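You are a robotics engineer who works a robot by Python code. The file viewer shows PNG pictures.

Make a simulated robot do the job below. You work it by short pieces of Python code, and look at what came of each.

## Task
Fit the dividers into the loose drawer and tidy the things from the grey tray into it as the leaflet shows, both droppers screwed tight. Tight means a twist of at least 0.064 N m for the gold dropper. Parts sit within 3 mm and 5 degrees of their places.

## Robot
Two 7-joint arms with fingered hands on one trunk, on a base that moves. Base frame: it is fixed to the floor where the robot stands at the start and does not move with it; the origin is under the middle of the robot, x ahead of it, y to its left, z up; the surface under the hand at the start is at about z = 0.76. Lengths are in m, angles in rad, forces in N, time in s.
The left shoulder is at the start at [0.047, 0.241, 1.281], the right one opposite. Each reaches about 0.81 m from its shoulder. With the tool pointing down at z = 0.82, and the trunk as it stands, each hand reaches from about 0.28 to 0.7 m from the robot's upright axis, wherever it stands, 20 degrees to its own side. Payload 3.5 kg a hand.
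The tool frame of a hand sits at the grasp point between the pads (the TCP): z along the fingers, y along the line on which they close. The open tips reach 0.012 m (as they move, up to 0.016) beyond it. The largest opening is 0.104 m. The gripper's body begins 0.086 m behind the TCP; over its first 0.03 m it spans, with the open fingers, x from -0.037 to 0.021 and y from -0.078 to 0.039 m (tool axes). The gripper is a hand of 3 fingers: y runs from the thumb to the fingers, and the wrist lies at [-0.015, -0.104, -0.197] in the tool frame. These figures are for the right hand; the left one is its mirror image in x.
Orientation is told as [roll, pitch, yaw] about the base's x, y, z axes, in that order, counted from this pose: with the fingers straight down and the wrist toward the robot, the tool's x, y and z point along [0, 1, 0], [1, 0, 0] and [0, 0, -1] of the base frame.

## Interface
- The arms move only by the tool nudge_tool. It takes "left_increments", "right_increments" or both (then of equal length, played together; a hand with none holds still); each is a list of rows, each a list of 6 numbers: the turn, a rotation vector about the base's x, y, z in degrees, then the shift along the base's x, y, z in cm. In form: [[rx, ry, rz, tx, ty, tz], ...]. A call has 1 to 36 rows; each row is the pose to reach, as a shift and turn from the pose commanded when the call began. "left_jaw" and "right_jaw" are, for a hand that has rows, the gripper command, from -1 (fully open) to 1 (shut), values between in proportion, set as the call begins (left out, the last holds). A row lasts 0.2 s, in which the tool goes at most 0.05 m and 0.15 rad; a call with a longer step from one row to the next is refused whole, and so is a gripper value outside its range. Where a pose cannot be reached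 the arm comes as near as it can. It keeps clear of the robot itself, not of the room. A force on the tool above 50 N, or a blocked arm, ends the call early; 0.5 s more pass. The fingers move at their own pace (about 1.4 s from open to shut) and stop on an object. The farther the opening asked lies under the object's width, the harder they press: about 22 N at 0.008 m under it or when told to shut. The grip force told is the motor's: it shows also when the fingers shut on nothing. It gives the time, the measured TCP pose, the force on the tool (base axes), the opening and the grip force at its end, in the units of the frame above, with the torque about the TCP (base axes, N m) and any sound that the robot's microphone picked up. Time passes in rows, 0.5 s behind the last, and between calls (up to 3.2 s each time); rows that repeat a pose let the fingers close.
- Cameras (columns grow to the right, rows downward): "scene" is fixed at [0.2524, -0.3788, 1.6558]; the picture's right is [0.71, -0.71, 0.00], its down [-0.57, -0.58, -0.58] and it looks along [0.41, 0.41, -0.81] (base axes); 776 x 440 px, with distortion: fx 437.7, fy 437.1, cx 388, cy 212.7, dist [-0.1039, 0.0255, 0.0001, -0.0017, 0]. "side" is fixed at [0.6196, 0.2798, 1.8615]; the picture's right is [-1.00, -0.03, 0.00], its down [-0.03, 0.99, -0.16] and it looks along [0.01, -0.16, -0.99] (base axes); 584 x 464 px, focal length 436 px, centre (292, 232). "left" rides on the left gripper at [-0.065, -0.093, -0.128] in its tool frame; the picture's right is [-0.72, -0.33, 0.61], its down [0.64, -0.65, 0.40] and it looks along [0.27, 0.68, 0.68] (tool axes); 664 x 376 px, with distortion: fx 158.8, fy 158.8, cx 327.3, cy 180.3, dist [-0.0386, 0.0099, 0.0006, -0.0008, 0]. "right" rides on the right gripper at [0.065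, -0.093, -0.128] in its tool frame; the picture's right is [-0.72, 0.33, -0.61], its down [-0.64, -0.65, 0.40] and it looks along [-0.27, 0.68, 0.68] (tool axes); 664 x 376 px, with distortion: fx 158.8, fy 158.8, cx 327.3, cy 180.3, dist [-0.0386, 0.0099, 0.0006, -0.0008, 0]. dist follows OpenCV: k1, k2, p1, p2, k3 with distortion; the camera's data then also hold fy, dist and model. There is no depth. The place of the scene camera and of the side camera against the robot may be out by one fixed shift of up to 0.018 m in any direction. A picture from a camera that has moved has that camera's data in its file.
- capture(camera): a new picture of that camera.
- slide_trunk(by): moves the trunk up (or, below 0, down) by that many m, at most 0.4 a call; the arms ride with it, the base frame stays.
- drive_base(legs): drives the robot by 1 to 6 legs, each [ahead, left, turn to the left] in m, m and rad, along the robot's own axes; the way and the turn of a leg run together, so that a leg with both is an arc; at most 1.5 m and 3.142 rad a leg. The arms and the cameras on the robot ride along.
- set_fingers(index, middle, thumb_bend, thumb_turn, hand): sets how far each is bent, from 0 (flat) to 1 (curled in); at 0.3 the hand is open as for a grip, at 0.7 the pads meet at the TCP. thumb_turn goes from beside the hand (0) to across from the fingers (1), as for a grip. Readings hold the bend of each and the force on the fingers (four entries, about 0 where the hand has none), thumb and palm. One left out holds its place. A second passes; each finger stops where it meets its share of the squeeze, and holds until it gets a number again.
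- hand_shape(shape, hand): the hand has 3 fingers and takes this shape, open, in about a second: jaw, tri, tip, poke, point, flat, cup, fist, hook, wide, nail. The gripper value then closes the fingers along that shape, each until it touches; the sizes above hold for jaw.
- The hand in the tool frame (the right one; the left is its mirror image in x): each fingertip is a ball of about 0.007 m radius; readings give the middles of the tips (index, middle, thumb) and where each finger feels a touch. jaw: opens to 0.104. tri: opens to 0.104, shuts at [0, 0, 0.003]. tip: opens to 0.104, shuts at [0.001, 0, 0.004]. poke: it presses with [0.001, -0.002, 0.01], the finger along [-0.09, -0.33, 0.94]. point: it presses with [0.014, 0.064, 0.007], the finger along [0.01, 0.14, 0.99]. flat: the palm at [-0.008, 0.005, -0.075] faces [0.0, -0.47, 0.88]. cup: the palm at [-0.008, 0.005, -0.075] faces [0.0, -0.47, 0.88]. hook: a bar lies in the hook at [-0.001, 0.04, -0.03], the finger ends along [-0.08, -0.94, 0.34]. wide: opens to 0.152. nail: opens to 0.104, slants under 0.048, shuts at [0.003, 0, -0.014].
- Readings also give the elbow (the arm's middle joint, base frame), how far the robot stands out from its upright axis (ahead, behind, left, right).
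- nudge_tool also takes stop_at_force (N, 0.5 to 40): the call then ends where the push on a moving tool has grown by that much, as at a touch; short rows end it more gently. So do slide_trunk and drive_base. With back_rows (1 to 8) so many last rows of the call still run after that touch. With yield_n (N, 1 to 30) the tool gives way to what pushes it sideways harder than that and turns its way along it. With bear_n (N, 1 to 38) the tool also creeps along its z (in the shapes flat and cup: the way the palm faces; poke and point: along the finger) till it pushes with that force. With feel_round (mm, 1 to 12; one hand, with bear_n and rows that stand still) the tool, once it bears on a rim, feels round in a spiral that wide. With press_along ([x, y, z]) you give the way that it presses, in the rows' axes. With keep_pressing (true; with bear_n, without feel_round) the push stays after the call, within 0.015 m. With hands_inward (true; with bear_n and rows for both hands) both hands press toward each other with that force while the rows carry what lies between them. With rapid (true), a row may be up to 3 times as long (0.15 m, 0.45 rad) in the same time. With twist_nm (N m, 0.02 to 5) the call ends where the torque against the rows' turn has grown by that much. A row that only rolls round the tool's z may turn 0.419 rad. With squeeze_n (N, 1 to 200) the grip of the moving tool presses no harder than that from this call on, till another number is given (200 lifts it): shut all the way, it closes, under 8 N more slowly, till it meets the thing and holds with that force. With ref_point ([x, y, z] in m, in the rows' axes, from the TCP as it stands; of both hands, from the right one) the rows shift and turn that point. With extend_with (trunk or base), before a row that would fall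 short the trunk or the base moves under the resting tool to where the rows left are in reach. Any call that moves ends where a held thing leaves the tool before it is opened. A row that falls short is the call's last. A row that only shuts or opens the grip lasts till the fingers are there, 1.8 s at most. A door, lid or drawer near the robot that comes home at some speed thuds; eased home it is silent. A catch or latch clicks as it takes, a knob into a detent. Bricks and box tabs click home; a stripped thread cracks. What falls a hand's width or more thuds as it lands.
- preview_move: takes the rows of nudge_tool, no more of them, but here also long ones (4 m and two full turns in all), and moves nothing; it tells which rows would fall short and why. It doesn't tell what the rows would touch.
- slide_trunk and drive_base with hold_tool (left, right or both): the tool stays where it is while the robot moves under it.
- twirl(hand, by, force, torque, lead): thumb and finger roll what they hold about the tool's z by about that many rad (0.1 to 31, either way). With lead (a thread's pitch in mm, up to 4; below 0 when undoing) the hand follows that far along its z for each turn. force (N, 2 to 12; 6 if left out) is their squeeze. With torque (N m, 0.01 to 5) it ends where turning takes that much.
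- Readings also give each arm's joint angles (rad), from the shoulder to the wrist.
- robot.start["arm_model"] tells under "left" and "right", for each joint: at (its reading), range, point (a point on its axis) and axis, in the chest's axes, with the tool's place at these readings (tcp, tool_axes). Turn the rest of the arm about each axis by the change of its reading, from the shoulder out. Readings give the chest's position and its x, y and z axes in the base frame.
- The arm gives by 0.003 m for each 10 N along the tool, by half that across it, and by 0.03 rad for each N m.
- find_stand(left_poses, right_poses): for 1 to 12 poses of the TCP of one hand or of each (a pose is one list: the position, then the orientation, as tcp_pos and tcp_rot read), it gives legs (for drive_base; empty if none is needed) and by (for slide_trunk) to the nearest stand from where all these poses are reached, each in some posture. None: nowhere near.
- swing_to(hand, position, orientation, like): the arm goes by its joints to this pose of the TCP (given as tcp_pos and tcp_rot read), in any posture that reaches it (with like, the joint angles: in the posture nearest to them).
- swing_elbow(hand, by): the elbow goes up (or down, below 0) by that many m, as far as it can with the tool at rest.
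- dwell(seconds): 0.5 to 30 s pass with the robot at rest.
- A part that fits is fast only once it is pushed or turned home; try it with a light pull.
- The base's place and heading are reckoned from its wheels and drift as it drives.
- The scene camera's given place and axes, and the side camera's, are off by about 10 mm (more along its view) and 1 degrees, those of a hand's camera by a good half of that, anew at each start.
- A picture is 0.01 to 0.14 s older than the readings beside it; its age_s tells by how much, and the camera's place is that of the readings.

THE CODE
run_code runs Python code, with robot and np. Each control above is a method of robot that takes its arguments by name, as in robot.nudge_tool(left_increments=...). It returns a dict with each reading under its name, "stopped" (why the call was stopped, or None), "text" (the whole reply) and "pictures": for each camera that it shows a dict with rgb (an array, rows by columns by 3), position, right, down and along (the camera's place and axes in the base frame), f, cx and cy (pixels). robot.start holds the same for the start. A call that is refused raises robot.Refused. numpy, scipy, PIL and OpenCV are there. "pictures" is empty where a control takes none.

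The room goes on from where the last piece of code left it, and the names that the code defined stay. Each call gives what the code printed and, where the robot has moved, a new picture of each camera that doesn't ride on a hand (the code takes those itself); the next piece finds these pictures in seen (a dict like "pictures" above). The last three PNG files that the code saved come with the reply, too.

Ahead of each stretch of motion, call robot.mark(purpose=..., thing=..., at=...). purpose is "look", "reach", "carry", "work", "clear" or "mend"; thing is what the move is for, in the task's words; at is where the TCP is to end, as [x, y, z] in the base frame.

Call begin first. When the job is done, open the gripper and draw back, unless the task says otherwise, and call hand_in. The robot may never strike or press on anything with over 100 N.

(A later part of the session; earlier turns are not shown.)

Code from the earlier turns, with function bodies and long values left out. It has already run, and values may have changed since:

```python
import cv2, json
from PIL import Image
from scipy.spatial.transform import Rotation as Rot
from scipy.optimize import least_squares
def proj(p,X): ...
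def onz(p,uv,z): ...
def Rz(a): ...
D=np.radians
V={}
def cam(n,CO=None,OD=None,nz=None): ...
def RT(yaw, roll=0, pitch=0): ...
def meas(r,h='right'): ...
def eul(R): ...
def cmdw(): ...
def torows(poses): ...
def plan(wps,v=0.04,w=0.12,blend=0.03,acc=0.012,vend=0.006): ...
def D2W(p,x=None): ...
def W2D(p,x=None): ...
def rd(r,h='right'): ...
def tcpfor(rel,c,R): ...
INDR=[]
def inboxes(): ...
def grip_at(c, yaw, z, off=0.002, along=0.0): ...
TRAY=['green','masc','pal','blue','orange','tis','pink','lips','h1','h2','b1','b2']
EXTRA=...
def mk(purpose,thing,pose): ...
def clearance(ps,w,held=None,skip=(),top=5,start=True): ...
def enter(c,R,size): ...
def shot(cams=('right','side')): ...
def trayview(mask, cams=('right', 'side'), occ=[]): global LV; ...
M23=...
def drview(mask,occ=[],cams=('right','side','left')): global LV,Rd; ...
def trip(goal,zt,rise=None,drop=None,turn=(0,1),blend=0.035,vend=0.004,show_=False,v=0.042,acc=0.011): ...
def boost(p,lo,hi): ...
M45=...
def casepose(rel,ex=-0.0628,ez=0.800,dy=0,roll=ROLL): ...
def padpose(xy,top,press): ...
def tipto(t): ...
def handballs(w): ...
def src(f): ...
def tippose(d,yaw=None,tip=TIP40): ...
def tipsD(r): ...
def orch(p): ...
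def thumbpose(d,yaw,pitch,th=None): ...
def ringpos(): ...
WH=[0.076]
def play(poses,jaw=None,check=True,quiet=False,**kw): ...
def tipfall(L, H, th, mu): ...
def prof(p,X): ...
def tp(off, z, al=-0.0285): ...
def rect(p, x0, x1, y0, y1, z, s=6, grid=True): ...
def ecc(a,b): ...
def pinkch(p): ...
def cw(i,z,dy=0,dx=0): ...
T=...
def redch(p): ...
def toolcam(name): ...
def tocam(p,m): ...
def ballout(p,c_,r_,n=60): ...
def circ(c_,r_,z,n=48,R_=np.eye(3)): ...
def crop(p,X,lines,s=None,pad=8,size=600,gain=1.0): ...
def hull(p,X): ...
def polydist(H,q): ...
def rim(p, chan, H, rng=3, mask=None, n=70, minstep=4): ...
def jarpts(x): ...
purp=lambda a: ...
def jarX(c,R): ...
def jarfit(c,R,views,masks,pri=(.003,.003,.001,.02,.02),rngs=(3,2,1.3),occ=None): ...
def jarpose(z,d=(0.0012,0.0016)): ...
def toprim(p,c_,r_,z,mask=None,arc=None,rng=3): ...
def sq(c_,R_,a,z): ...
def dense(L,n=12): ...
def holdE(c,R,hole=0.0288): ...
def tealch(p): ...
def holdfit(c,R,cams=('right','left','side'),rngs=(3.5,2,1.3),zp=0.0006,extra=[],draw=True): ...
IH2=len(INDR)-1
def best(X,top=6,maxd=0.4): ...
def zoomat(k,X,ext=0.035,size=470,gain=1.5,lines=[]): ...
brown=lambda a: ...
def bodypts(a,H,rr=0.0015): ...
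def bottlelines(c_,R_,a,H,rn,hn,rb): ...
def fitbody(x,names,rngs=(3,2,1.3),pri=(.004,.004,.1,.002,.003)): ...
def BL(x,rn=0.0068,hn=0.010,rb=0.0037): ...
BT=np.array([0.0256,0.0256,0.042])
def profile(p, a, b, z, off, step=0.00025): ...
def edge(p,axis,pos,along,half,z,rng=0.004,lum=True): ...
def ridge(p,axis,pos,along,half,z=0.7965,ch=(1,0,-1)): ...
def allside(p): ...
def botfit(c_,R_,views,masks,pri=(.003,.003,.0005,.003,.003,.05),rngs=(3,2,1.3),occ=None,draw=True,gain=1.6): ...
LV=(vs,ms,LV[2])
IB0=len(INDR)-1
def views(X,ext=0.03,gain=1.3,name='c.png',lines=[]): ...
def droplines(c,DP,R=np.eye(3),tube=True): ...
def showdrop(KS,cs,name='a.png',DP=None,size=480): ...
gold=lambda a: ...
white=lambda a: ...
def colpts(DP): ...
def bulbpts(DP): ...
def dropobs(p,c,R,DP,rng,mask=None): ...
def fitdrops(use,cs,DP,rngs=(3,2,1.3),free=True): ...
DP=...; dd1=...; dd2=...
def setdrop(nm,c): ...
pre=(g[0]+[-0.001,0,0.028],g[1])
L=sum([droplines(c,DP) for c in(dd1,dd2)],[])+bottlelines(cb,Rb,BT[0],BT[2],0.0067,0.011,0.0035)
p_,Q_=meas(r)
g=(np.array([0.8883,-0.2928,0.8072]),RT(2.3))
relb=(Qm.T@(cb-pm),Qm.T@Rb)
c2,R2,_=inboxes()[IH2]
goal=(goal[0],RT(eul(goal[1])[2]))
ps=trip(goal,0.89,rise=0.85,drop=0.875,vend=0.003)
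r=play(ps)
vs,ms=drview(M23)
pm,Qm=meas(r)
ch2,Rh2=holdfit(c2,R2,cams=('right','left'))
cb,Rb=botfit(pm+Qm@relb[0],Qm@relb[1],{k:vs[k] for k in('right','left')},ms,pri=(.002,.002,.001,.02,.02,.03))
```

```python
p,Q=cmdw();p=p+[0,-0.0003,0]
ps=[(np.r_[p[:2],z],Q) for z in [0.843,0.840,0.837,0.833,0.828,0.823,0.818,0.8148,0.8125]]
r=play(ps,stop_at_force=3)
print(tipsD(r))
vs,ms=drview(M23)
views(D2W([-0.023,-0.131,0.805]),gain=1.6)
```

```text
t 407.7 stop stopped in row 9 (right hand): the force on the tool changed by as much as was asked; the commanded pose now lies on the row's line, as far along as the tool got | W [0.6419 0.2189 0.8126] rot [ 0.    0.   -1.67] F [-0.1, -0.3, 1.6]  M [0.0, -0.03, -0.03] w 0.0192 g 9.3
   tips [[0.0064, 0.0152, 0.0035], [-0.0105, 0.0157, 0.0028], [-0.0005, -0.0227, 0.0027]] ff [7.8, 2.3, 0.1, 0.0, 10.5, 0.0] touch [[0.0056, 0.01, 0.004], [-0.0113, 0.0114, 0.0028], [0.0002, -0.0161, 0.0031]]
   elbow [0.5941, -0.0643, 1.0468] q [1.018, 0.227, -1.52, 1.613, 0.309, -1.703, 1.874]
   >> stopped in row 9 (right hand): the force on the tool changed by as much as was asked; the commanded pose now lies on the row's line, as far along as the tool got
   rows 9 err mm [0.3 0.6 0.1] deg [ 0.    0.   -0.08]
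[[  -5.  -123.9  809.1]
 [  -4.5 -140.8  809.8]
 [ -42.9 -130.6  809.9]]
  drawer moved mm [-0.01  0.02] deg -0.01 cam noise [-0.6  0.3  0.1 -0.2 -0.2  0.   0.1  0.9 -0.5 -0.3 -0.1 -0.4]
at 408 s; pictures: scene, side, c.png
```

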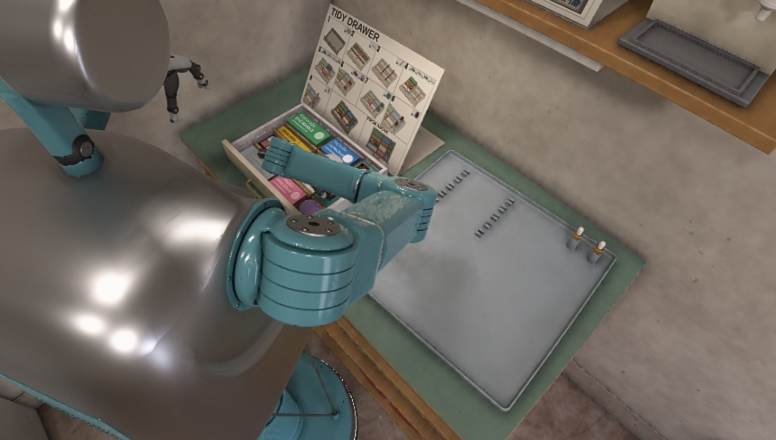

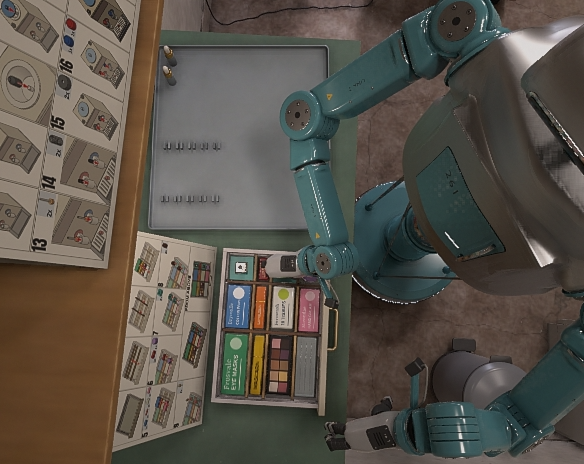

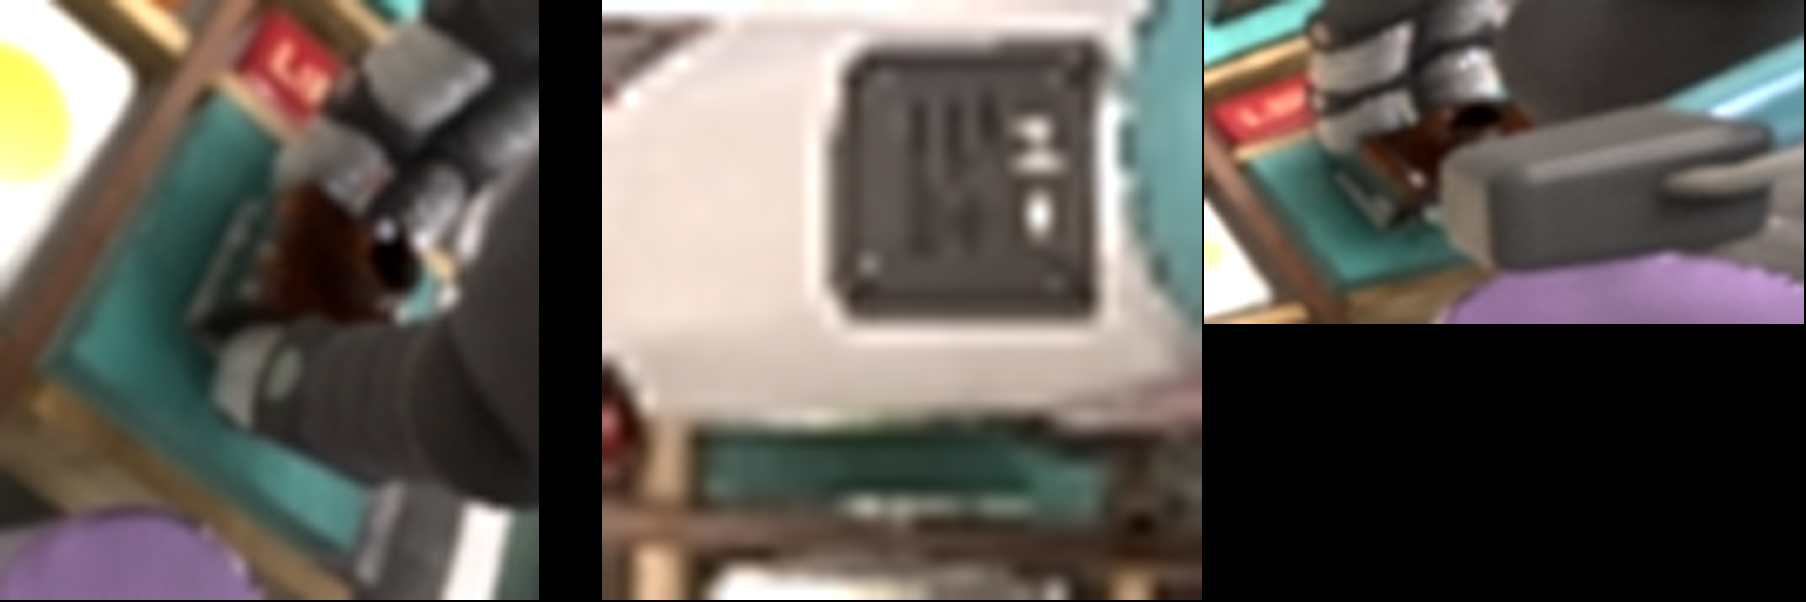

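```python
p,Q=cmdw();goal=(p+[0,0,0.04],Q);mk('clear','brown bottle',goal)
r=play([(p,Q)]*2+plan([goal],v=0.025,acc=0.008,vend=0.012),jaw=0.034)
vs,ms=drview(M23)
enter(np.r_[ch2[:2],0.7951],Rh2,BT);IB2=len(INDR)-1
INDR[IB0]=(np.r_[INDR[IB0][0][:2],0.7951],INDR[IB0][1],INDR[IB0][2])
rows=[]
for i in(IB2,IB0):
    c_,R_,_=inboxes()[i];L=bottlelines(c_,R_,BT[0],BT[2],0.0067,0.011,0.0035);X=np.vstack(L);X=X[X[:,2]>0.8]
    rows.append(np.hstack([crop(p_,X,L[-3:],size=600,pad=8,gain=1.5) for p_ in vs.values()]))
Image.fromarray(np.vstack(rows)).save('a.png')
```

```text
t 410.1 stop None | W [0.6414 0.2199 0.855 ] rot [-0.06  0.06 -1.55] F [1.1, 1.2, -1.2]  M [-0.02, 0.04, 0.0] w 0.0336 g 0.1
   tips [[0.0068, 0.0239, 0.0041], [-0.0105, 0.0244, 0.0028], [0.0007, -0.0251, 0.003]] ff [0.0, 0.0, 0.1, 0.0, 0.1, 0.1] touch [None, None, None]
   elbow [0.6027, -0.0671, 1.0607] q [1.058, 0.241, -1.466, 1.709, 0.351, -1.803, 1.845]
   rows 6 err mm [-0.2  1.6  2.5] deg [-0.06  0.06  0.04]
  drawer moved mm [ 0.02 -0.01] deg 0.01 cam noise [-0.4  0.7  0.2 -0.4  0.1 -0.6 -0.   0.9 -0.5 -0.3 -0.2 -0.4]
at 410 s; pictures: scene, side, a.png
```

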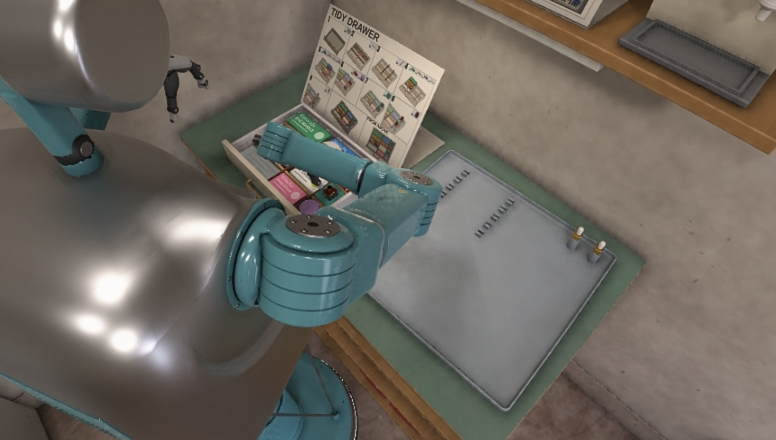

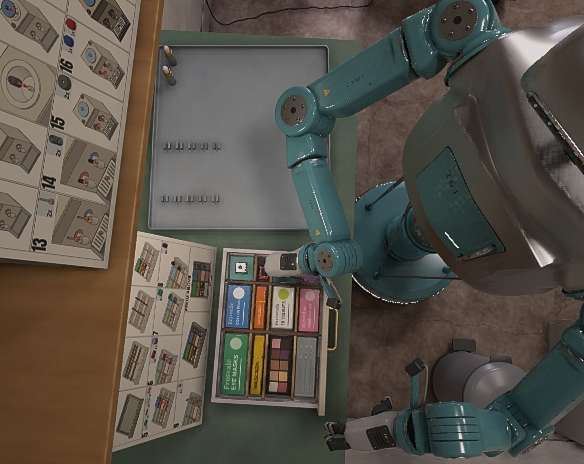

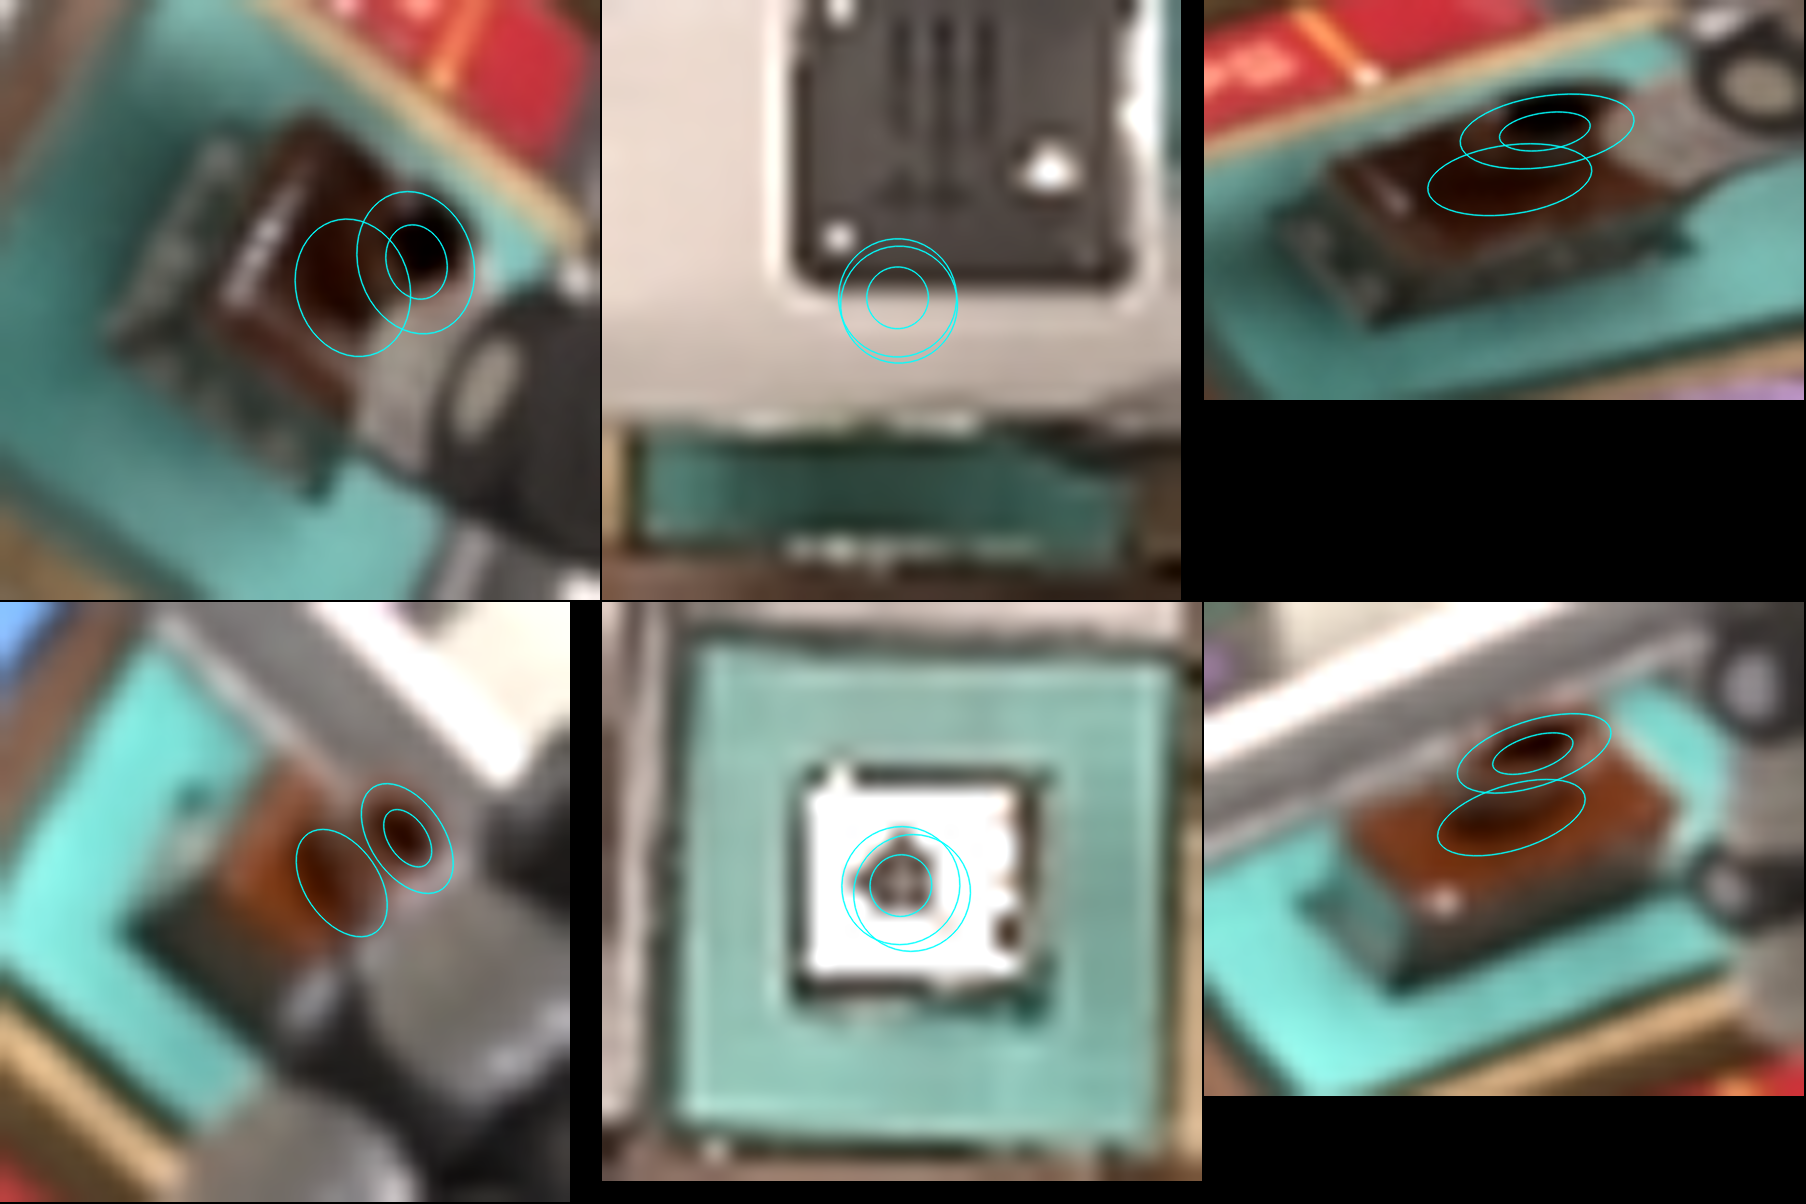

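```python
cl,Rl,sl=EXTRA['leaflet']
def leaf(p,u0,u1,v0,v1,s=4):
    us=np.arange(u1,u0,-0.001/s);vv=np.arange(v1,v0,-0.001/s);Vv,U=np.meshgrid(vv,us,indexing='ij')
    W=cl+np.c_[np.full(U.size,-0.0),U.ravel(),Vv.ravel()]@Rl.T;uv=proj(p,W).astype(np.float32).reshape(U.shape+(2,))
    return cv2.remap(np.asarray(p['rgb'],np.uint8),uv[...,0],uv[...,1],cv2.INTER_CUBIC)
X9=cl+Rl@[0,0.16,-0.10];cand=[]
for k,v in V.items():
    try: p_=cam(k)
    except Exception: continue
    d=X9-p_['position']
    if d@p_['along']<=0: continue
    uv=proj(p_,X9)[0];H,W_=np.asarray(p_['rgb']).shape[:2]
    if 20<uv[0]<W_-20 and 20<uv[1]<H-20:
        J=proj(p_,np.array([X9,X9+Rl[:,1]*0.01,X9+Rl[:,2]*0.01]));a=J[1]-J[0];b=J[2]-J[0];cand.append((round(float(np.linalg.svd(np.array([a,b]))[1][1]),1),k))
cand.sort(reverse=True);print(cand[:12])
Image.fromarray(leaf(cam('v151_scene'),-0.22,0.22,-0.15,0.15,s=3)).save('a.png')
ims=[leaf(cam(k),0.09,0.22,-0.15,-0.04,s=4) for _,k in cand[:9]]
Image.fromarray(np.vstack([np.hstack(ims[i:i+3]) for i in(0,3,6)])).save('b.png')
```

```text
[(7.7, 'v77_r'), (7.3, 'v8_r'), (7.2, 'v85_r'), (7.2, 'v76_r'), (7.1, 'v28_r'), (6.9, 'v7_r'), (6.9, 'v78_r'), (6.9, 'v26_r'), (6.7, 'v84_r'), (6.5, 'v86_r'), (6.5, 'v6_r'), (6.5, 'v11_r')]
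at 410 s; pictures: a.png, b.png
```

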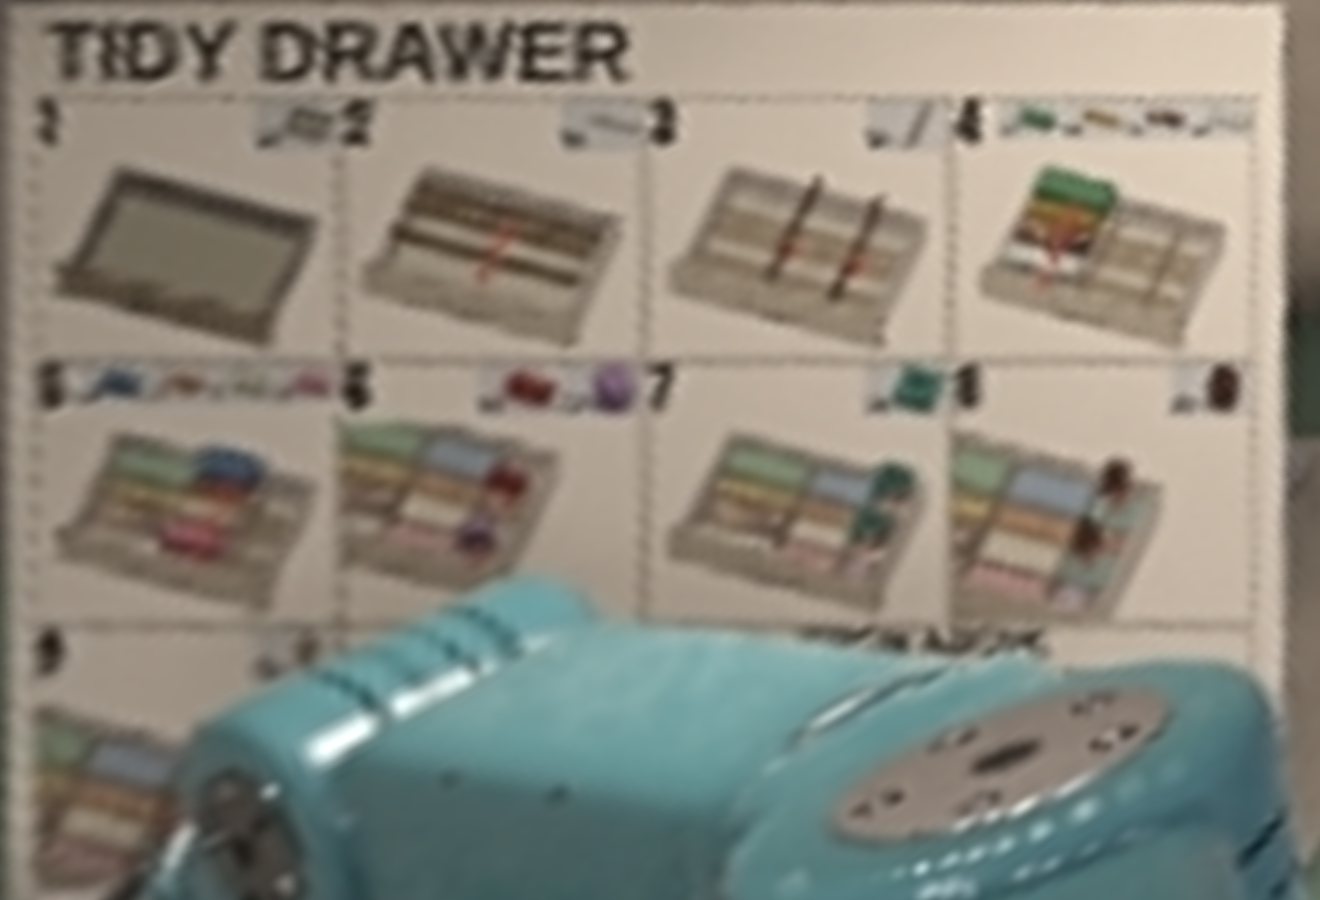

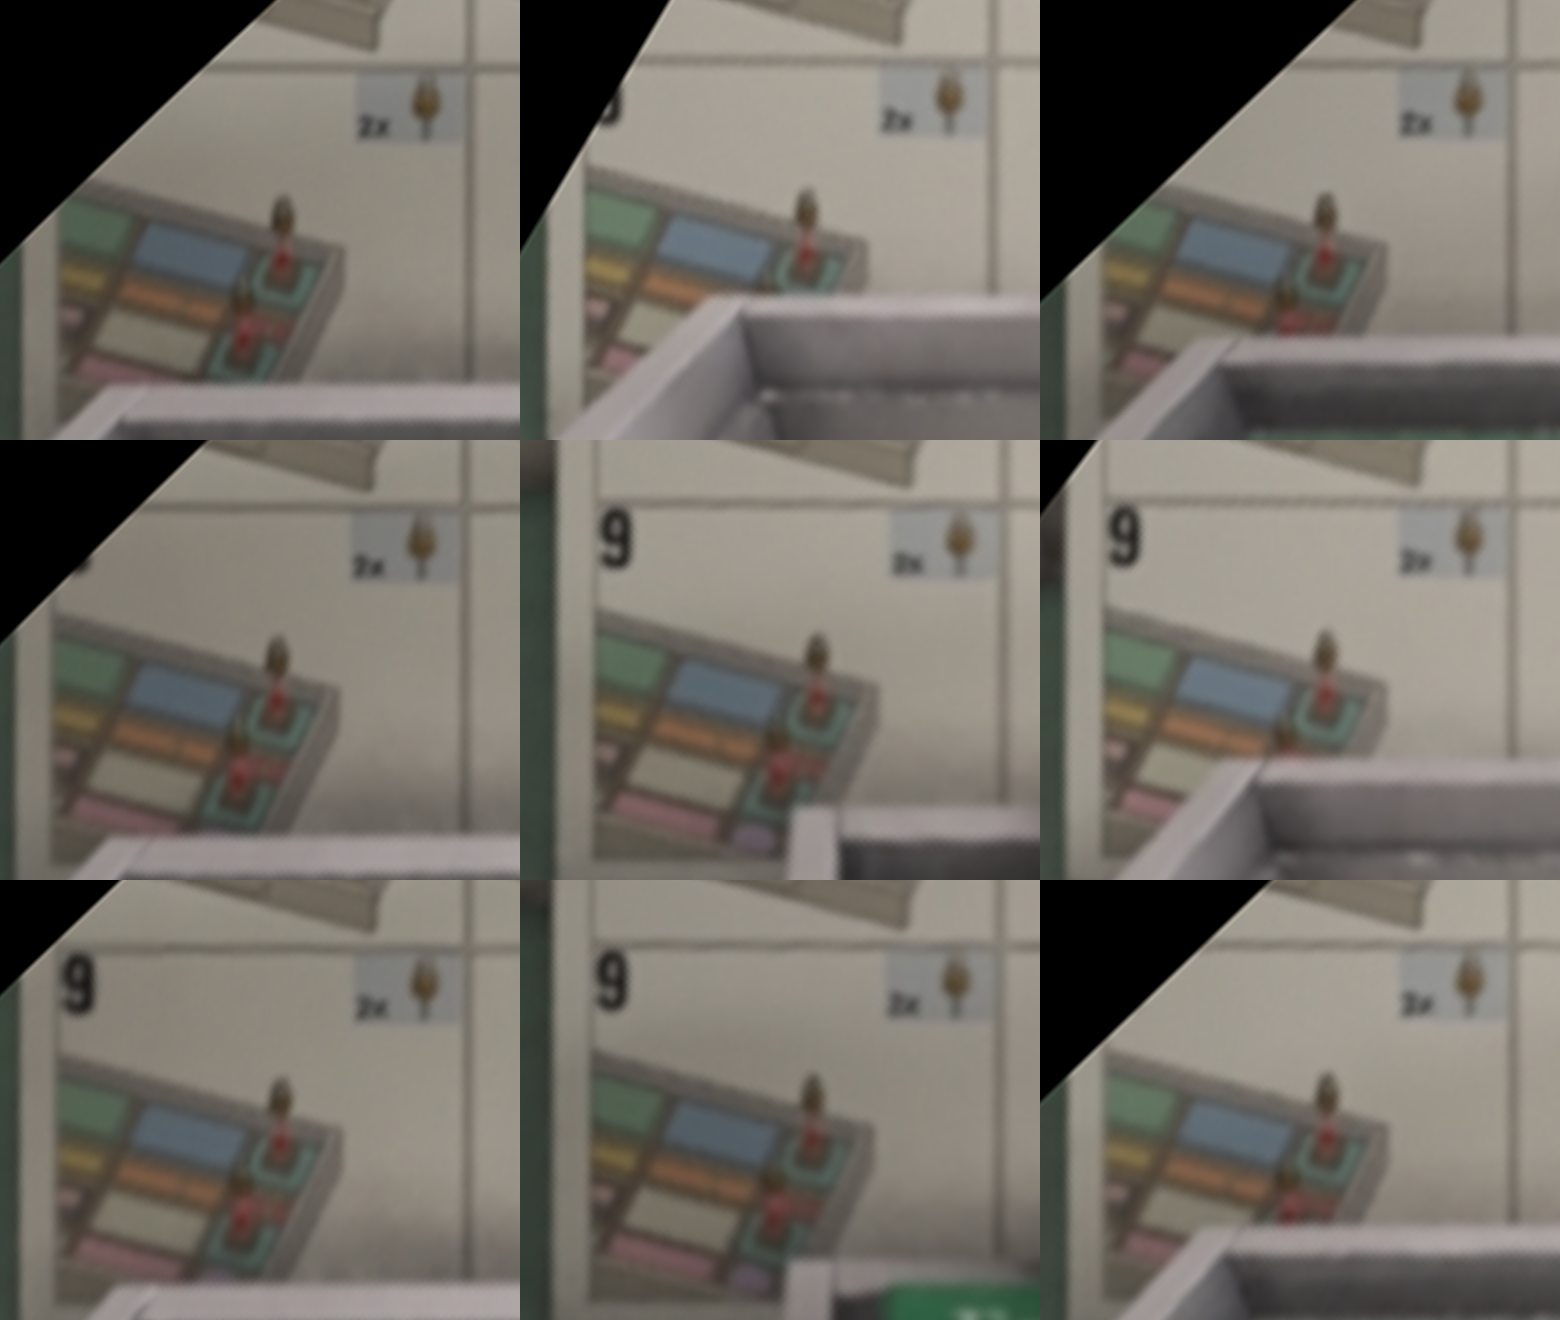

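```python
EXTRA['neck2']=(np.r_[ch2[:2],0.822],np.eye(3),np.array([0.0135,0.0135,0.012]))
gd=(np.r_[dd1[:2],0.8165],RT(10));mk('reach','gold dropper',gd)
r=robot.hand_shape(shape='tip',hand='right');last=r;WH[0]=0.052;rd(r)
print(r['text'])
def pv1(poses):
    return robot.preview_move(right_increments=torows(poses))['text'][:330]
for nm,c_ in(('d1',dd1),('d2',dd2)):
    for yaw in(-20,0,15,30):
        print(nm,yaw,pv1([(np.array([0.8,0,0.9]),RT(0)),(np.r_[c_[:2],0.87],RT(yaw)),(np.r_[c_[:2],0.8165],RT(yaw))]).split('\n')[0])
n=shot(('right',));Image.fromarray(np.asarray(cam(n+'r')['rgb'],np.uint8)).resize((1328,752),Image.BICUBIC).save('a.png')
```

```text
t 411.0 stop None | W [0.6414 0.2201 0.8549] rot [-0.06  0.   -1.55] F [-0.4, 0.7, -0.3]  M [0.02, 0.0, -0.03] w 0.092 g 0.0
   tips [[0.0, 0.0568, 0.0023], [-0.0091, -0.0038, -0.0452], [0.0002, -0.0578, 0.0019]] ff [0.0, 0.1, 0.1, 0.0, 0.0, 0.0] touch [None, None, None]
   elbow [0.6027, -0.0671, 1.0607] q [1.058, 0.239, -1.466, 1.707, 0.351, -1.803, 1.845]
t: 411.0
left_tcp_pos: [0.4929, 0.4885, 1.0188]
left_tcp_rot: [0.0, 0.004, 0.466]
left_wrist_force: [0.2, 0.6, 0.1]
left_moment: [-0.02, -0.01, 0.01]
left_grip_width: 0.1036
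left_grasp_force: 0.0
left_shape: jaw
left_bend: [0.3, 0.3, 0.3, 0.97]
left_finger forces: [0.0, 0.0, 0.1, 0.0, 0.1, 0.0]
left_fingertips: [[-0.0057, 0.0581, 0.0031], [0.0103, 0.0591, 0.004], [-0.0005, -0.0586, 0.0018]]
left_joint angles: [0.579, 0.557, -0.187, 2.274, 0.538, -1.918, 0.513]
left_elbow: [0.205, 0.4951, 1.0143]
right_tcp_pos: [0.6416, 0.2195, 0.8549]
right_tcp_rot: [-0.001, 0.0, -0.03]
right_wrist_force: [-0.4, 0.7, -0.3]
right_moment: [0.02, 0.0, -0.03]
right_grip_width: 0.092
right_grasp_force: 0.0
right_shape: tip
right_bend: [0.32, 0.92, 0.33, 0.98]
right_finger forces: [0.0, 0.1, 0.1, 0.0, 0.0, 0.0]
right_fingertips: [[0.0, 0.0568, 0.0023], [-0.0091, -0.0038, -0.0452], [0.0002, -0.0578, 0.0019]]
right_joint angles: [1.058, 0.239, -1.466, 1.707, 0.351, -1.803, 1.845]
right_elbow: [0.6027, -0.0671, 1.0607]
trunk travel left (down, up): [-0.327, 0.427]
robot x, y, heading: [0.2065, 0.0513, 0.47]
stands out: [0.532, 0.24, 0.466, 0.339]
chest position: [0.2387, 0.0688, 1.2327]
chest axes: [[0.8869, 0.4495, -0.1065], [-0.4521, 0.892, 0.0], [0.095, 0.0481, 0.9943]]
d1 -20 every row is in reach
d1 0 every row is in reach
d1 15 every row is in reach
d1 30 right hand would fall short: row 3 (row 3: the arm is stretched; short by 0.009 m and 0.0 rad; the last pose is in reach with the trunk moved by -0.1 m; with extend_with the robot looks for a place from which the rows are in reach)
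d2 -20 every row is in reach
d2 0 every row is in reach
d2 15 right hand would fall short: row 3 (row 3: the arm is stretched; short by 0.014 m and 0.0 rad; the last pose is in reach with the trunk moved by -0.15 m; with extend_with the robot looks for a place from which the rows are in reach)
d2 30 right hand would fall short: row 2, 3 (row 2: the arm is stretched; short by 0.012 m and 0.017 rad; the last pose is in reach with the trunk moved by -0.2 m; with extend_with the robot looks for a place from which the rows are in reach)
at 413 s; pictures: scene, side, a.png
```

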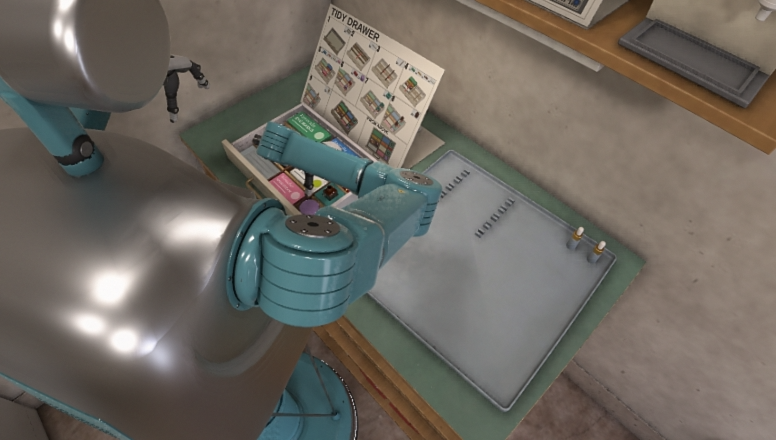

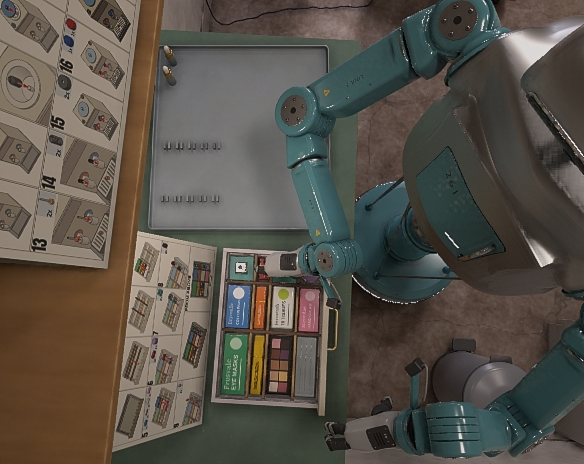

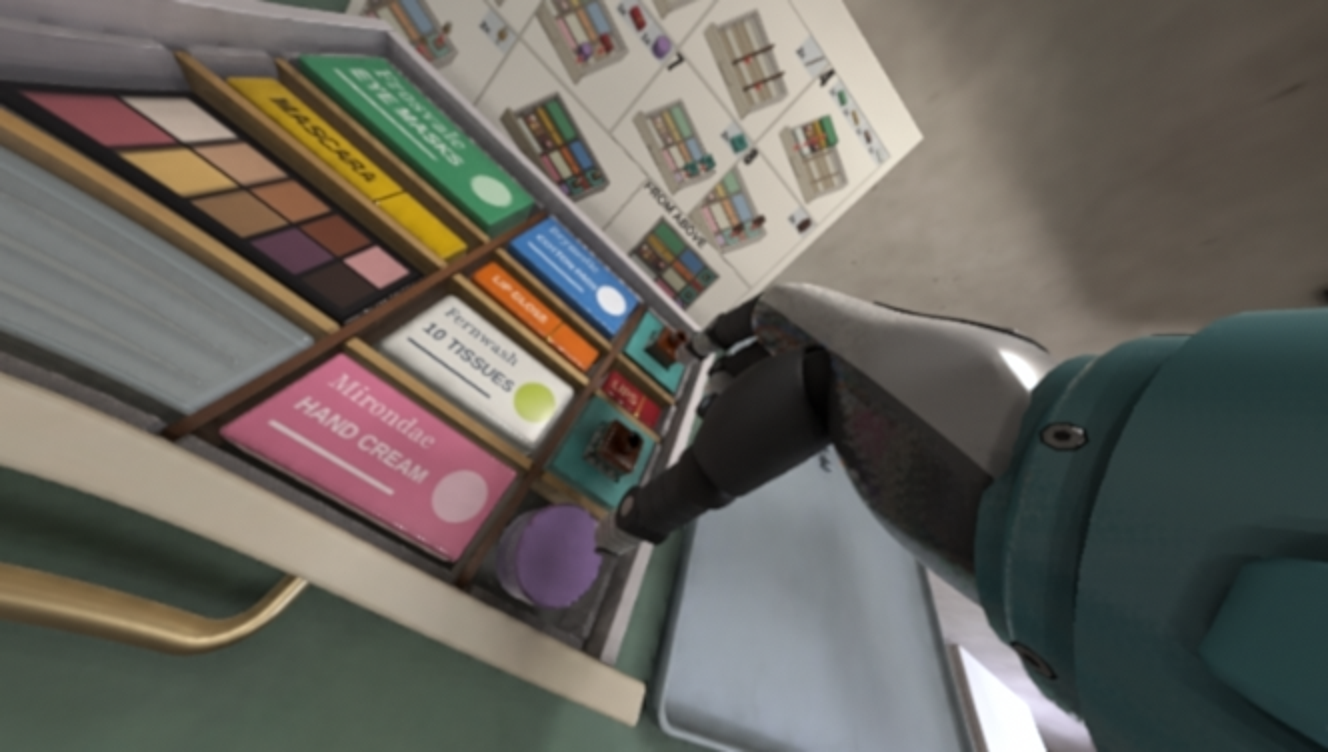

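```python
n=shot(('right','left','scene','side'));ps_=cam(n+'scene')
Image.fromarray(np.asarray(ps_['rgb'],np.uint8)[200:440,480:776]).resize((296*4,240*4),Image.BICUBIC).save('a.png')
for uv in[(645,262),(560,372),(600,398),(640,420),(660,436)]:
    print(uv,onz(ps_,np.array(uv,float),0.76 if uv==(645,262) else 0.0))
pm,Qm=meas(last);B=np.array([[sx*0.02,sy*0.065,z] for sx in(-1,1) for sy in(-1,1) for z in(-0.08,0.015)])@Qm.T+pm
L=[l@Qm.T+pm for l in droplines(np.array([0,0,0.0135]),DP,R=np.diag([1,-1,-1]),tube=False)]
Image.fromarray(np.hstack([crop(cam(k),B,L,size=800,pad=4,gain=1.8) for k in(n+'r',n+'l')])).save('b.png')
```

```text
(645, 262) [[ 1.0491 -0.4314  0.76  ]]
(560, 372) [[ 1.0476 -0.4844  0.    ]]
(600, 398) [[ 1.0697 -0.6475  0.    ]]
(640, 420) [[ 1.1032 -0.7978  0.    ]]
(660, 436) [[ 1.104  -0.8792  0.    ]]
at 419 s; pictures: a.png, b.png
```

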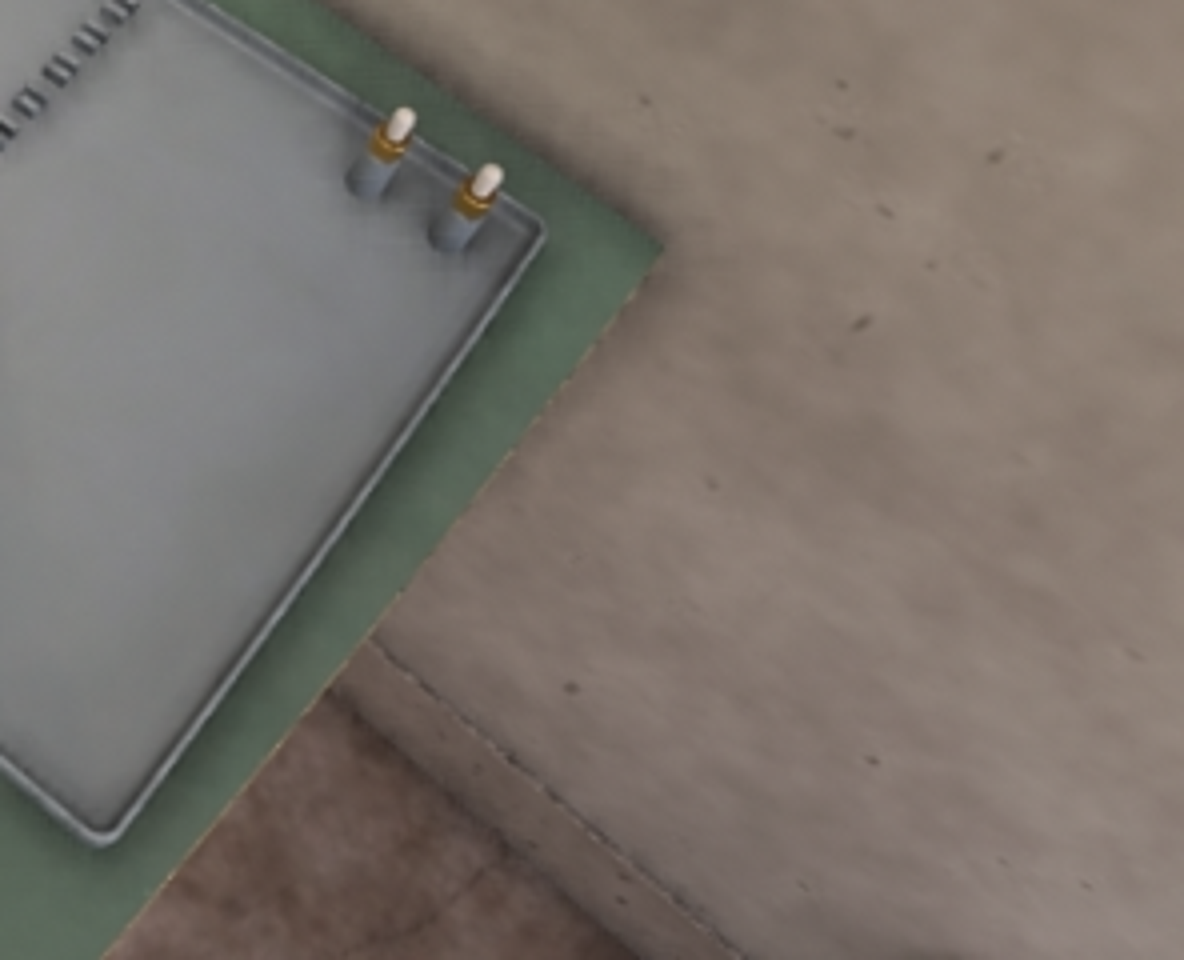

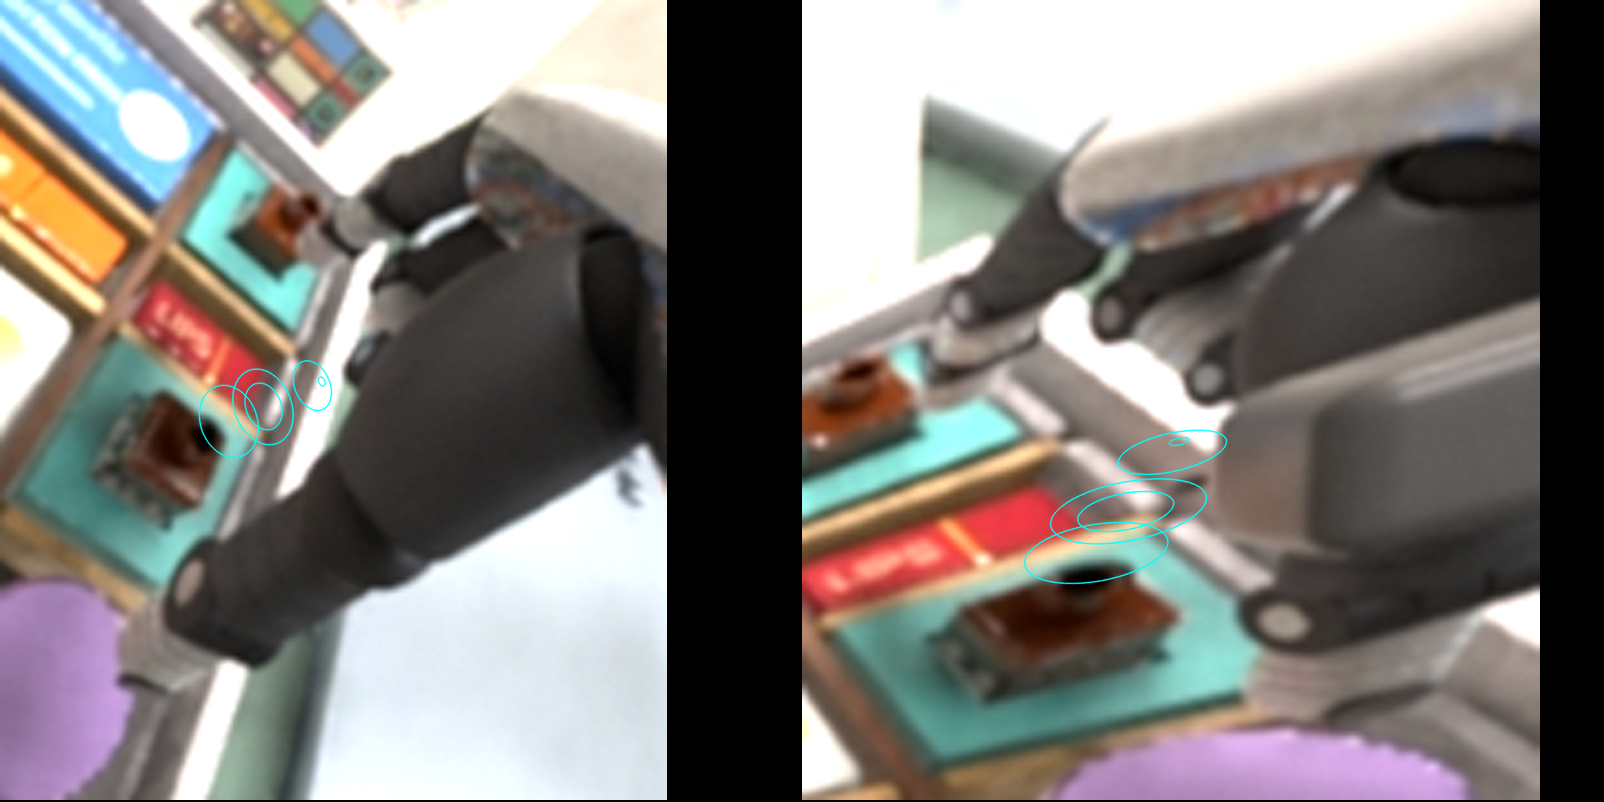

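```python
gd=(np.r_[dd1[:2],0.8180],RT(-3));pre=(gd[0]+[0,0,0.026],gd[1])
ps=trip(pre,0.89,rise=0.865,drop=0.872,vend=0.004,show_=True)
clearance(ps,0.036,top=5)
r=play(ps,jaw=0.036)
vs,ms=trayview(M23,cams=('right','side','scene'))
n=LV[2]
(c1,),_=fitdrops({n+'r':[0],'v100_r':[0],'v151_scene':[0],'g2_r':[0]},[dd1],DP,free=False)
L=sum([droplines(c,DP) for c in(dd1,dd2)],[])
pm,Qm=meas(r);T=[pm+Qm@np.array(t) for t in r['right_fingertips']];print(np.round(T,4))
L+=[circ(t[:2],0.007,t[2]) for t in T]
Image.fromarray(np.hstack([crop(vs[k],np.vstack(L),L,size=800,pad=10,gain=1.3) for k in('right','side')])).save('b.png')
```

```text
dmin 0.262 rows 19 xmax 0.955 every row is in reach
[[ 644.  214.  861.   -2.]
 [ 655.  198.  870.   -2.]
 [ 671.  172.  876.   -2.]
 [ 692.  139.  883.   -2.]
 [ 713.  106.  887.   -2.]
 [ 734.   72.  889.   -2.]
 [ 756.   39.  889.   -2.]
 [ 777.    5.  890.   -2.]
 [ 798.  -28.  890.   -2.]
 [ 820.  -62.  890.   -2.]
 [ 841.  -96.  891.   -2.]
 [ 862. -129.  891.   -3.]
 [ 883. -163.  891.   -3.]
 [ 905. -196.  887.   -3.]
 [ 926. -229.  881.   -3.]
 [ 944. -258.  875.   -3.]
 [ 954. -274.  862.   -3.]
 [ 955. -276.  848.   -3.]
 [ 955. -276.  844.   -3.]]
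  clearance [('hand/d1b', 11.8, 19), ('hand/d1', 18.0, 19), ('hand/neck2', 20.6, 1), ('hand/in18', 28.5, 1), ('hand/d2', 33.1, 19), ('hand/leaflet', 113.8, 6)]
t 425.3 stop None | W [ 0.9568 -0.2749  0.8443] rot [-0.11  0.   -2.99] F [-0.1, 0.8, 0.3]  M [0.01, 0.02, -0.03] w 0.0368 g 0.2
   tips [[0.0, 0.0245, 0.004], [-0.0087, -0.0037, -0.0473], [-0.0007, -0.026, 0.0035]] ff [0.1, 0.0, 0.0, 0.0, 0.0, 0.1] touch [None, None, None]
   elbow [0.5947, -0.3159, 1.1527] q [1.049, 1.155, -1.311, 0.953, 1.223, -0.567, 0.517]
   rows 19 err mm [1.5 0.8 0.3] deg [-0.11  0.01  0.01]
Traceback (most recent call last):
  File "code286", line 5, in <module>
    vs,ms=trayview(M23,cams=('right','side','scene'))
          ~~~~~~~~^^^^^^^^^^^^^^^^^^^^^^^^^^^^^^^^^^^
  File "code98", line 13, in trayview
    x=locstand([n+'r'],[mk_],rngs=(3,2,1.3),pri=(.0007,.0007,.001),update=False)
  File "code83", line 20, in locstand
    Xs=np.array([E[q[0]][0]+q[1]*(E[q[0]][1]-E[q[0]][0]) for q in ob]);hd=hidden(p['position'],Xs,occ);ob=[q for q,g in zip(ob,hd) if not g]
                                                                          ~~~~~~^^^^^^^^^^^^^^^^^^^^^^
  File "code20", line 21, in hidden
    o=(Xs-c)@R;d=(cam-Xs)@R;d=d/np.linalg.norm(d,axis=1)[:,None];d[np.abs(d)<1e-9]=1e-9;h=np.abs(sz)/2-eps
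       ~~^~
ValueError: operands could not be broadcast together with shapes (1,0) (3,)
at 425 s; pictures: scene, side
```

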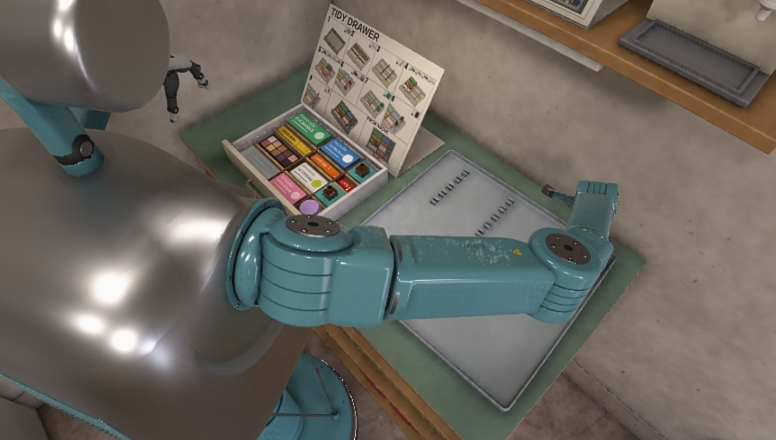

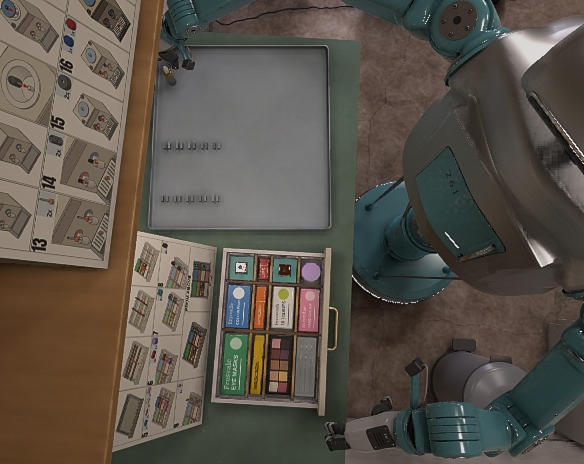

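```python
n=shot(('right','side'));nD1=n
pm,Qm=meas(r);T=[pm+Qm@np.array(t) for t in r['right_fingertips']];print(np.round(T,4))
pr=cam(n+'r');print('cam in tool',(Qm.T@(pr['position']-pm)).round(4),(Qm.T@pr['along']).round(4),(Qm.T@pr['right']).round(4))
def fit1(views,c,R,DP,pri=(.003,.003,.003,.03,.03),rngs=(3,2,1.3),masks={}):
    x=np.zeros(5);po=lambda x:(c+x[:3],Rot.from_rotvec([x[3],x[4],0]).as_matrix()@R)
    for rng in rngs:
        O={k:dropobs(p,*po(x),DP,rng,masks.get(k)) for k,p in views.items()}
        def f(x,parts=False):
            c_,R_=po(x);e={}
            for k,(qc,qb) in O.items():
                if len(qc): e[k+'c']=polydist(hull(views[k],colpts(DP)@R_.T+c_),qc)
                if len(qb): e[k+'b']=polydist(hull(views[k],bulbpts(DP)@R_.T+c_),qb)
            if parts: return {k:(len(v),round(float(np.median(np.abs(v))),2)) for k,v in e.items()}
            e=np.concatenate(list(e.values()))/0.5;return np.r_[np.sign(e)*np.sqrt(np.log1p(e*e)),x/pri]
        x=least_squares(f,x,x_scale=0.001).x
    c_,R_=po(x);print('  dropper',(c_*1000).round(1),'axis',R_[:,2].round(3),f(x,True));return c_,R_,O
c1,R1,O=fit1({'r':pr},dd1,np.eye(3),DP,pri=(.003,.003,.0004,.003,.003))
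L=droplines(c1,DP,R1)+[circ(t[:2],0.007,t[2]) for t in T]
Image.fromarray(np.hstack([crop(p_,np.vstack(L),LL,size=640,pad=10,gain=1.3) for p_,LL in((pr,L),(pr,[]),(cam(n+'side'),L))])).save('b.png')
print('in tool',Qm.T@(c1-pm))
```

```text
[[ 0.9813 -0.2762  0.8403]
 [ 0.9527 -0.2833  0.8916]
 [ 0.9308 -0.2743  0.8408]]
cam in tool [ 0.0693 -0.0967 -0.1274] [-0.2633  0.6856  0.6787] [-0.7163  0.3323 -0.6136]
  dropper [ 954.2 -275.4  805. ] axis [-0. -0.  1.] {'rc': (23, 0.11), 'rb': (19, 0.17)}
in tool [-0.0005 -0.0026  0.0393]
at 425 s; pictures: b.png
```

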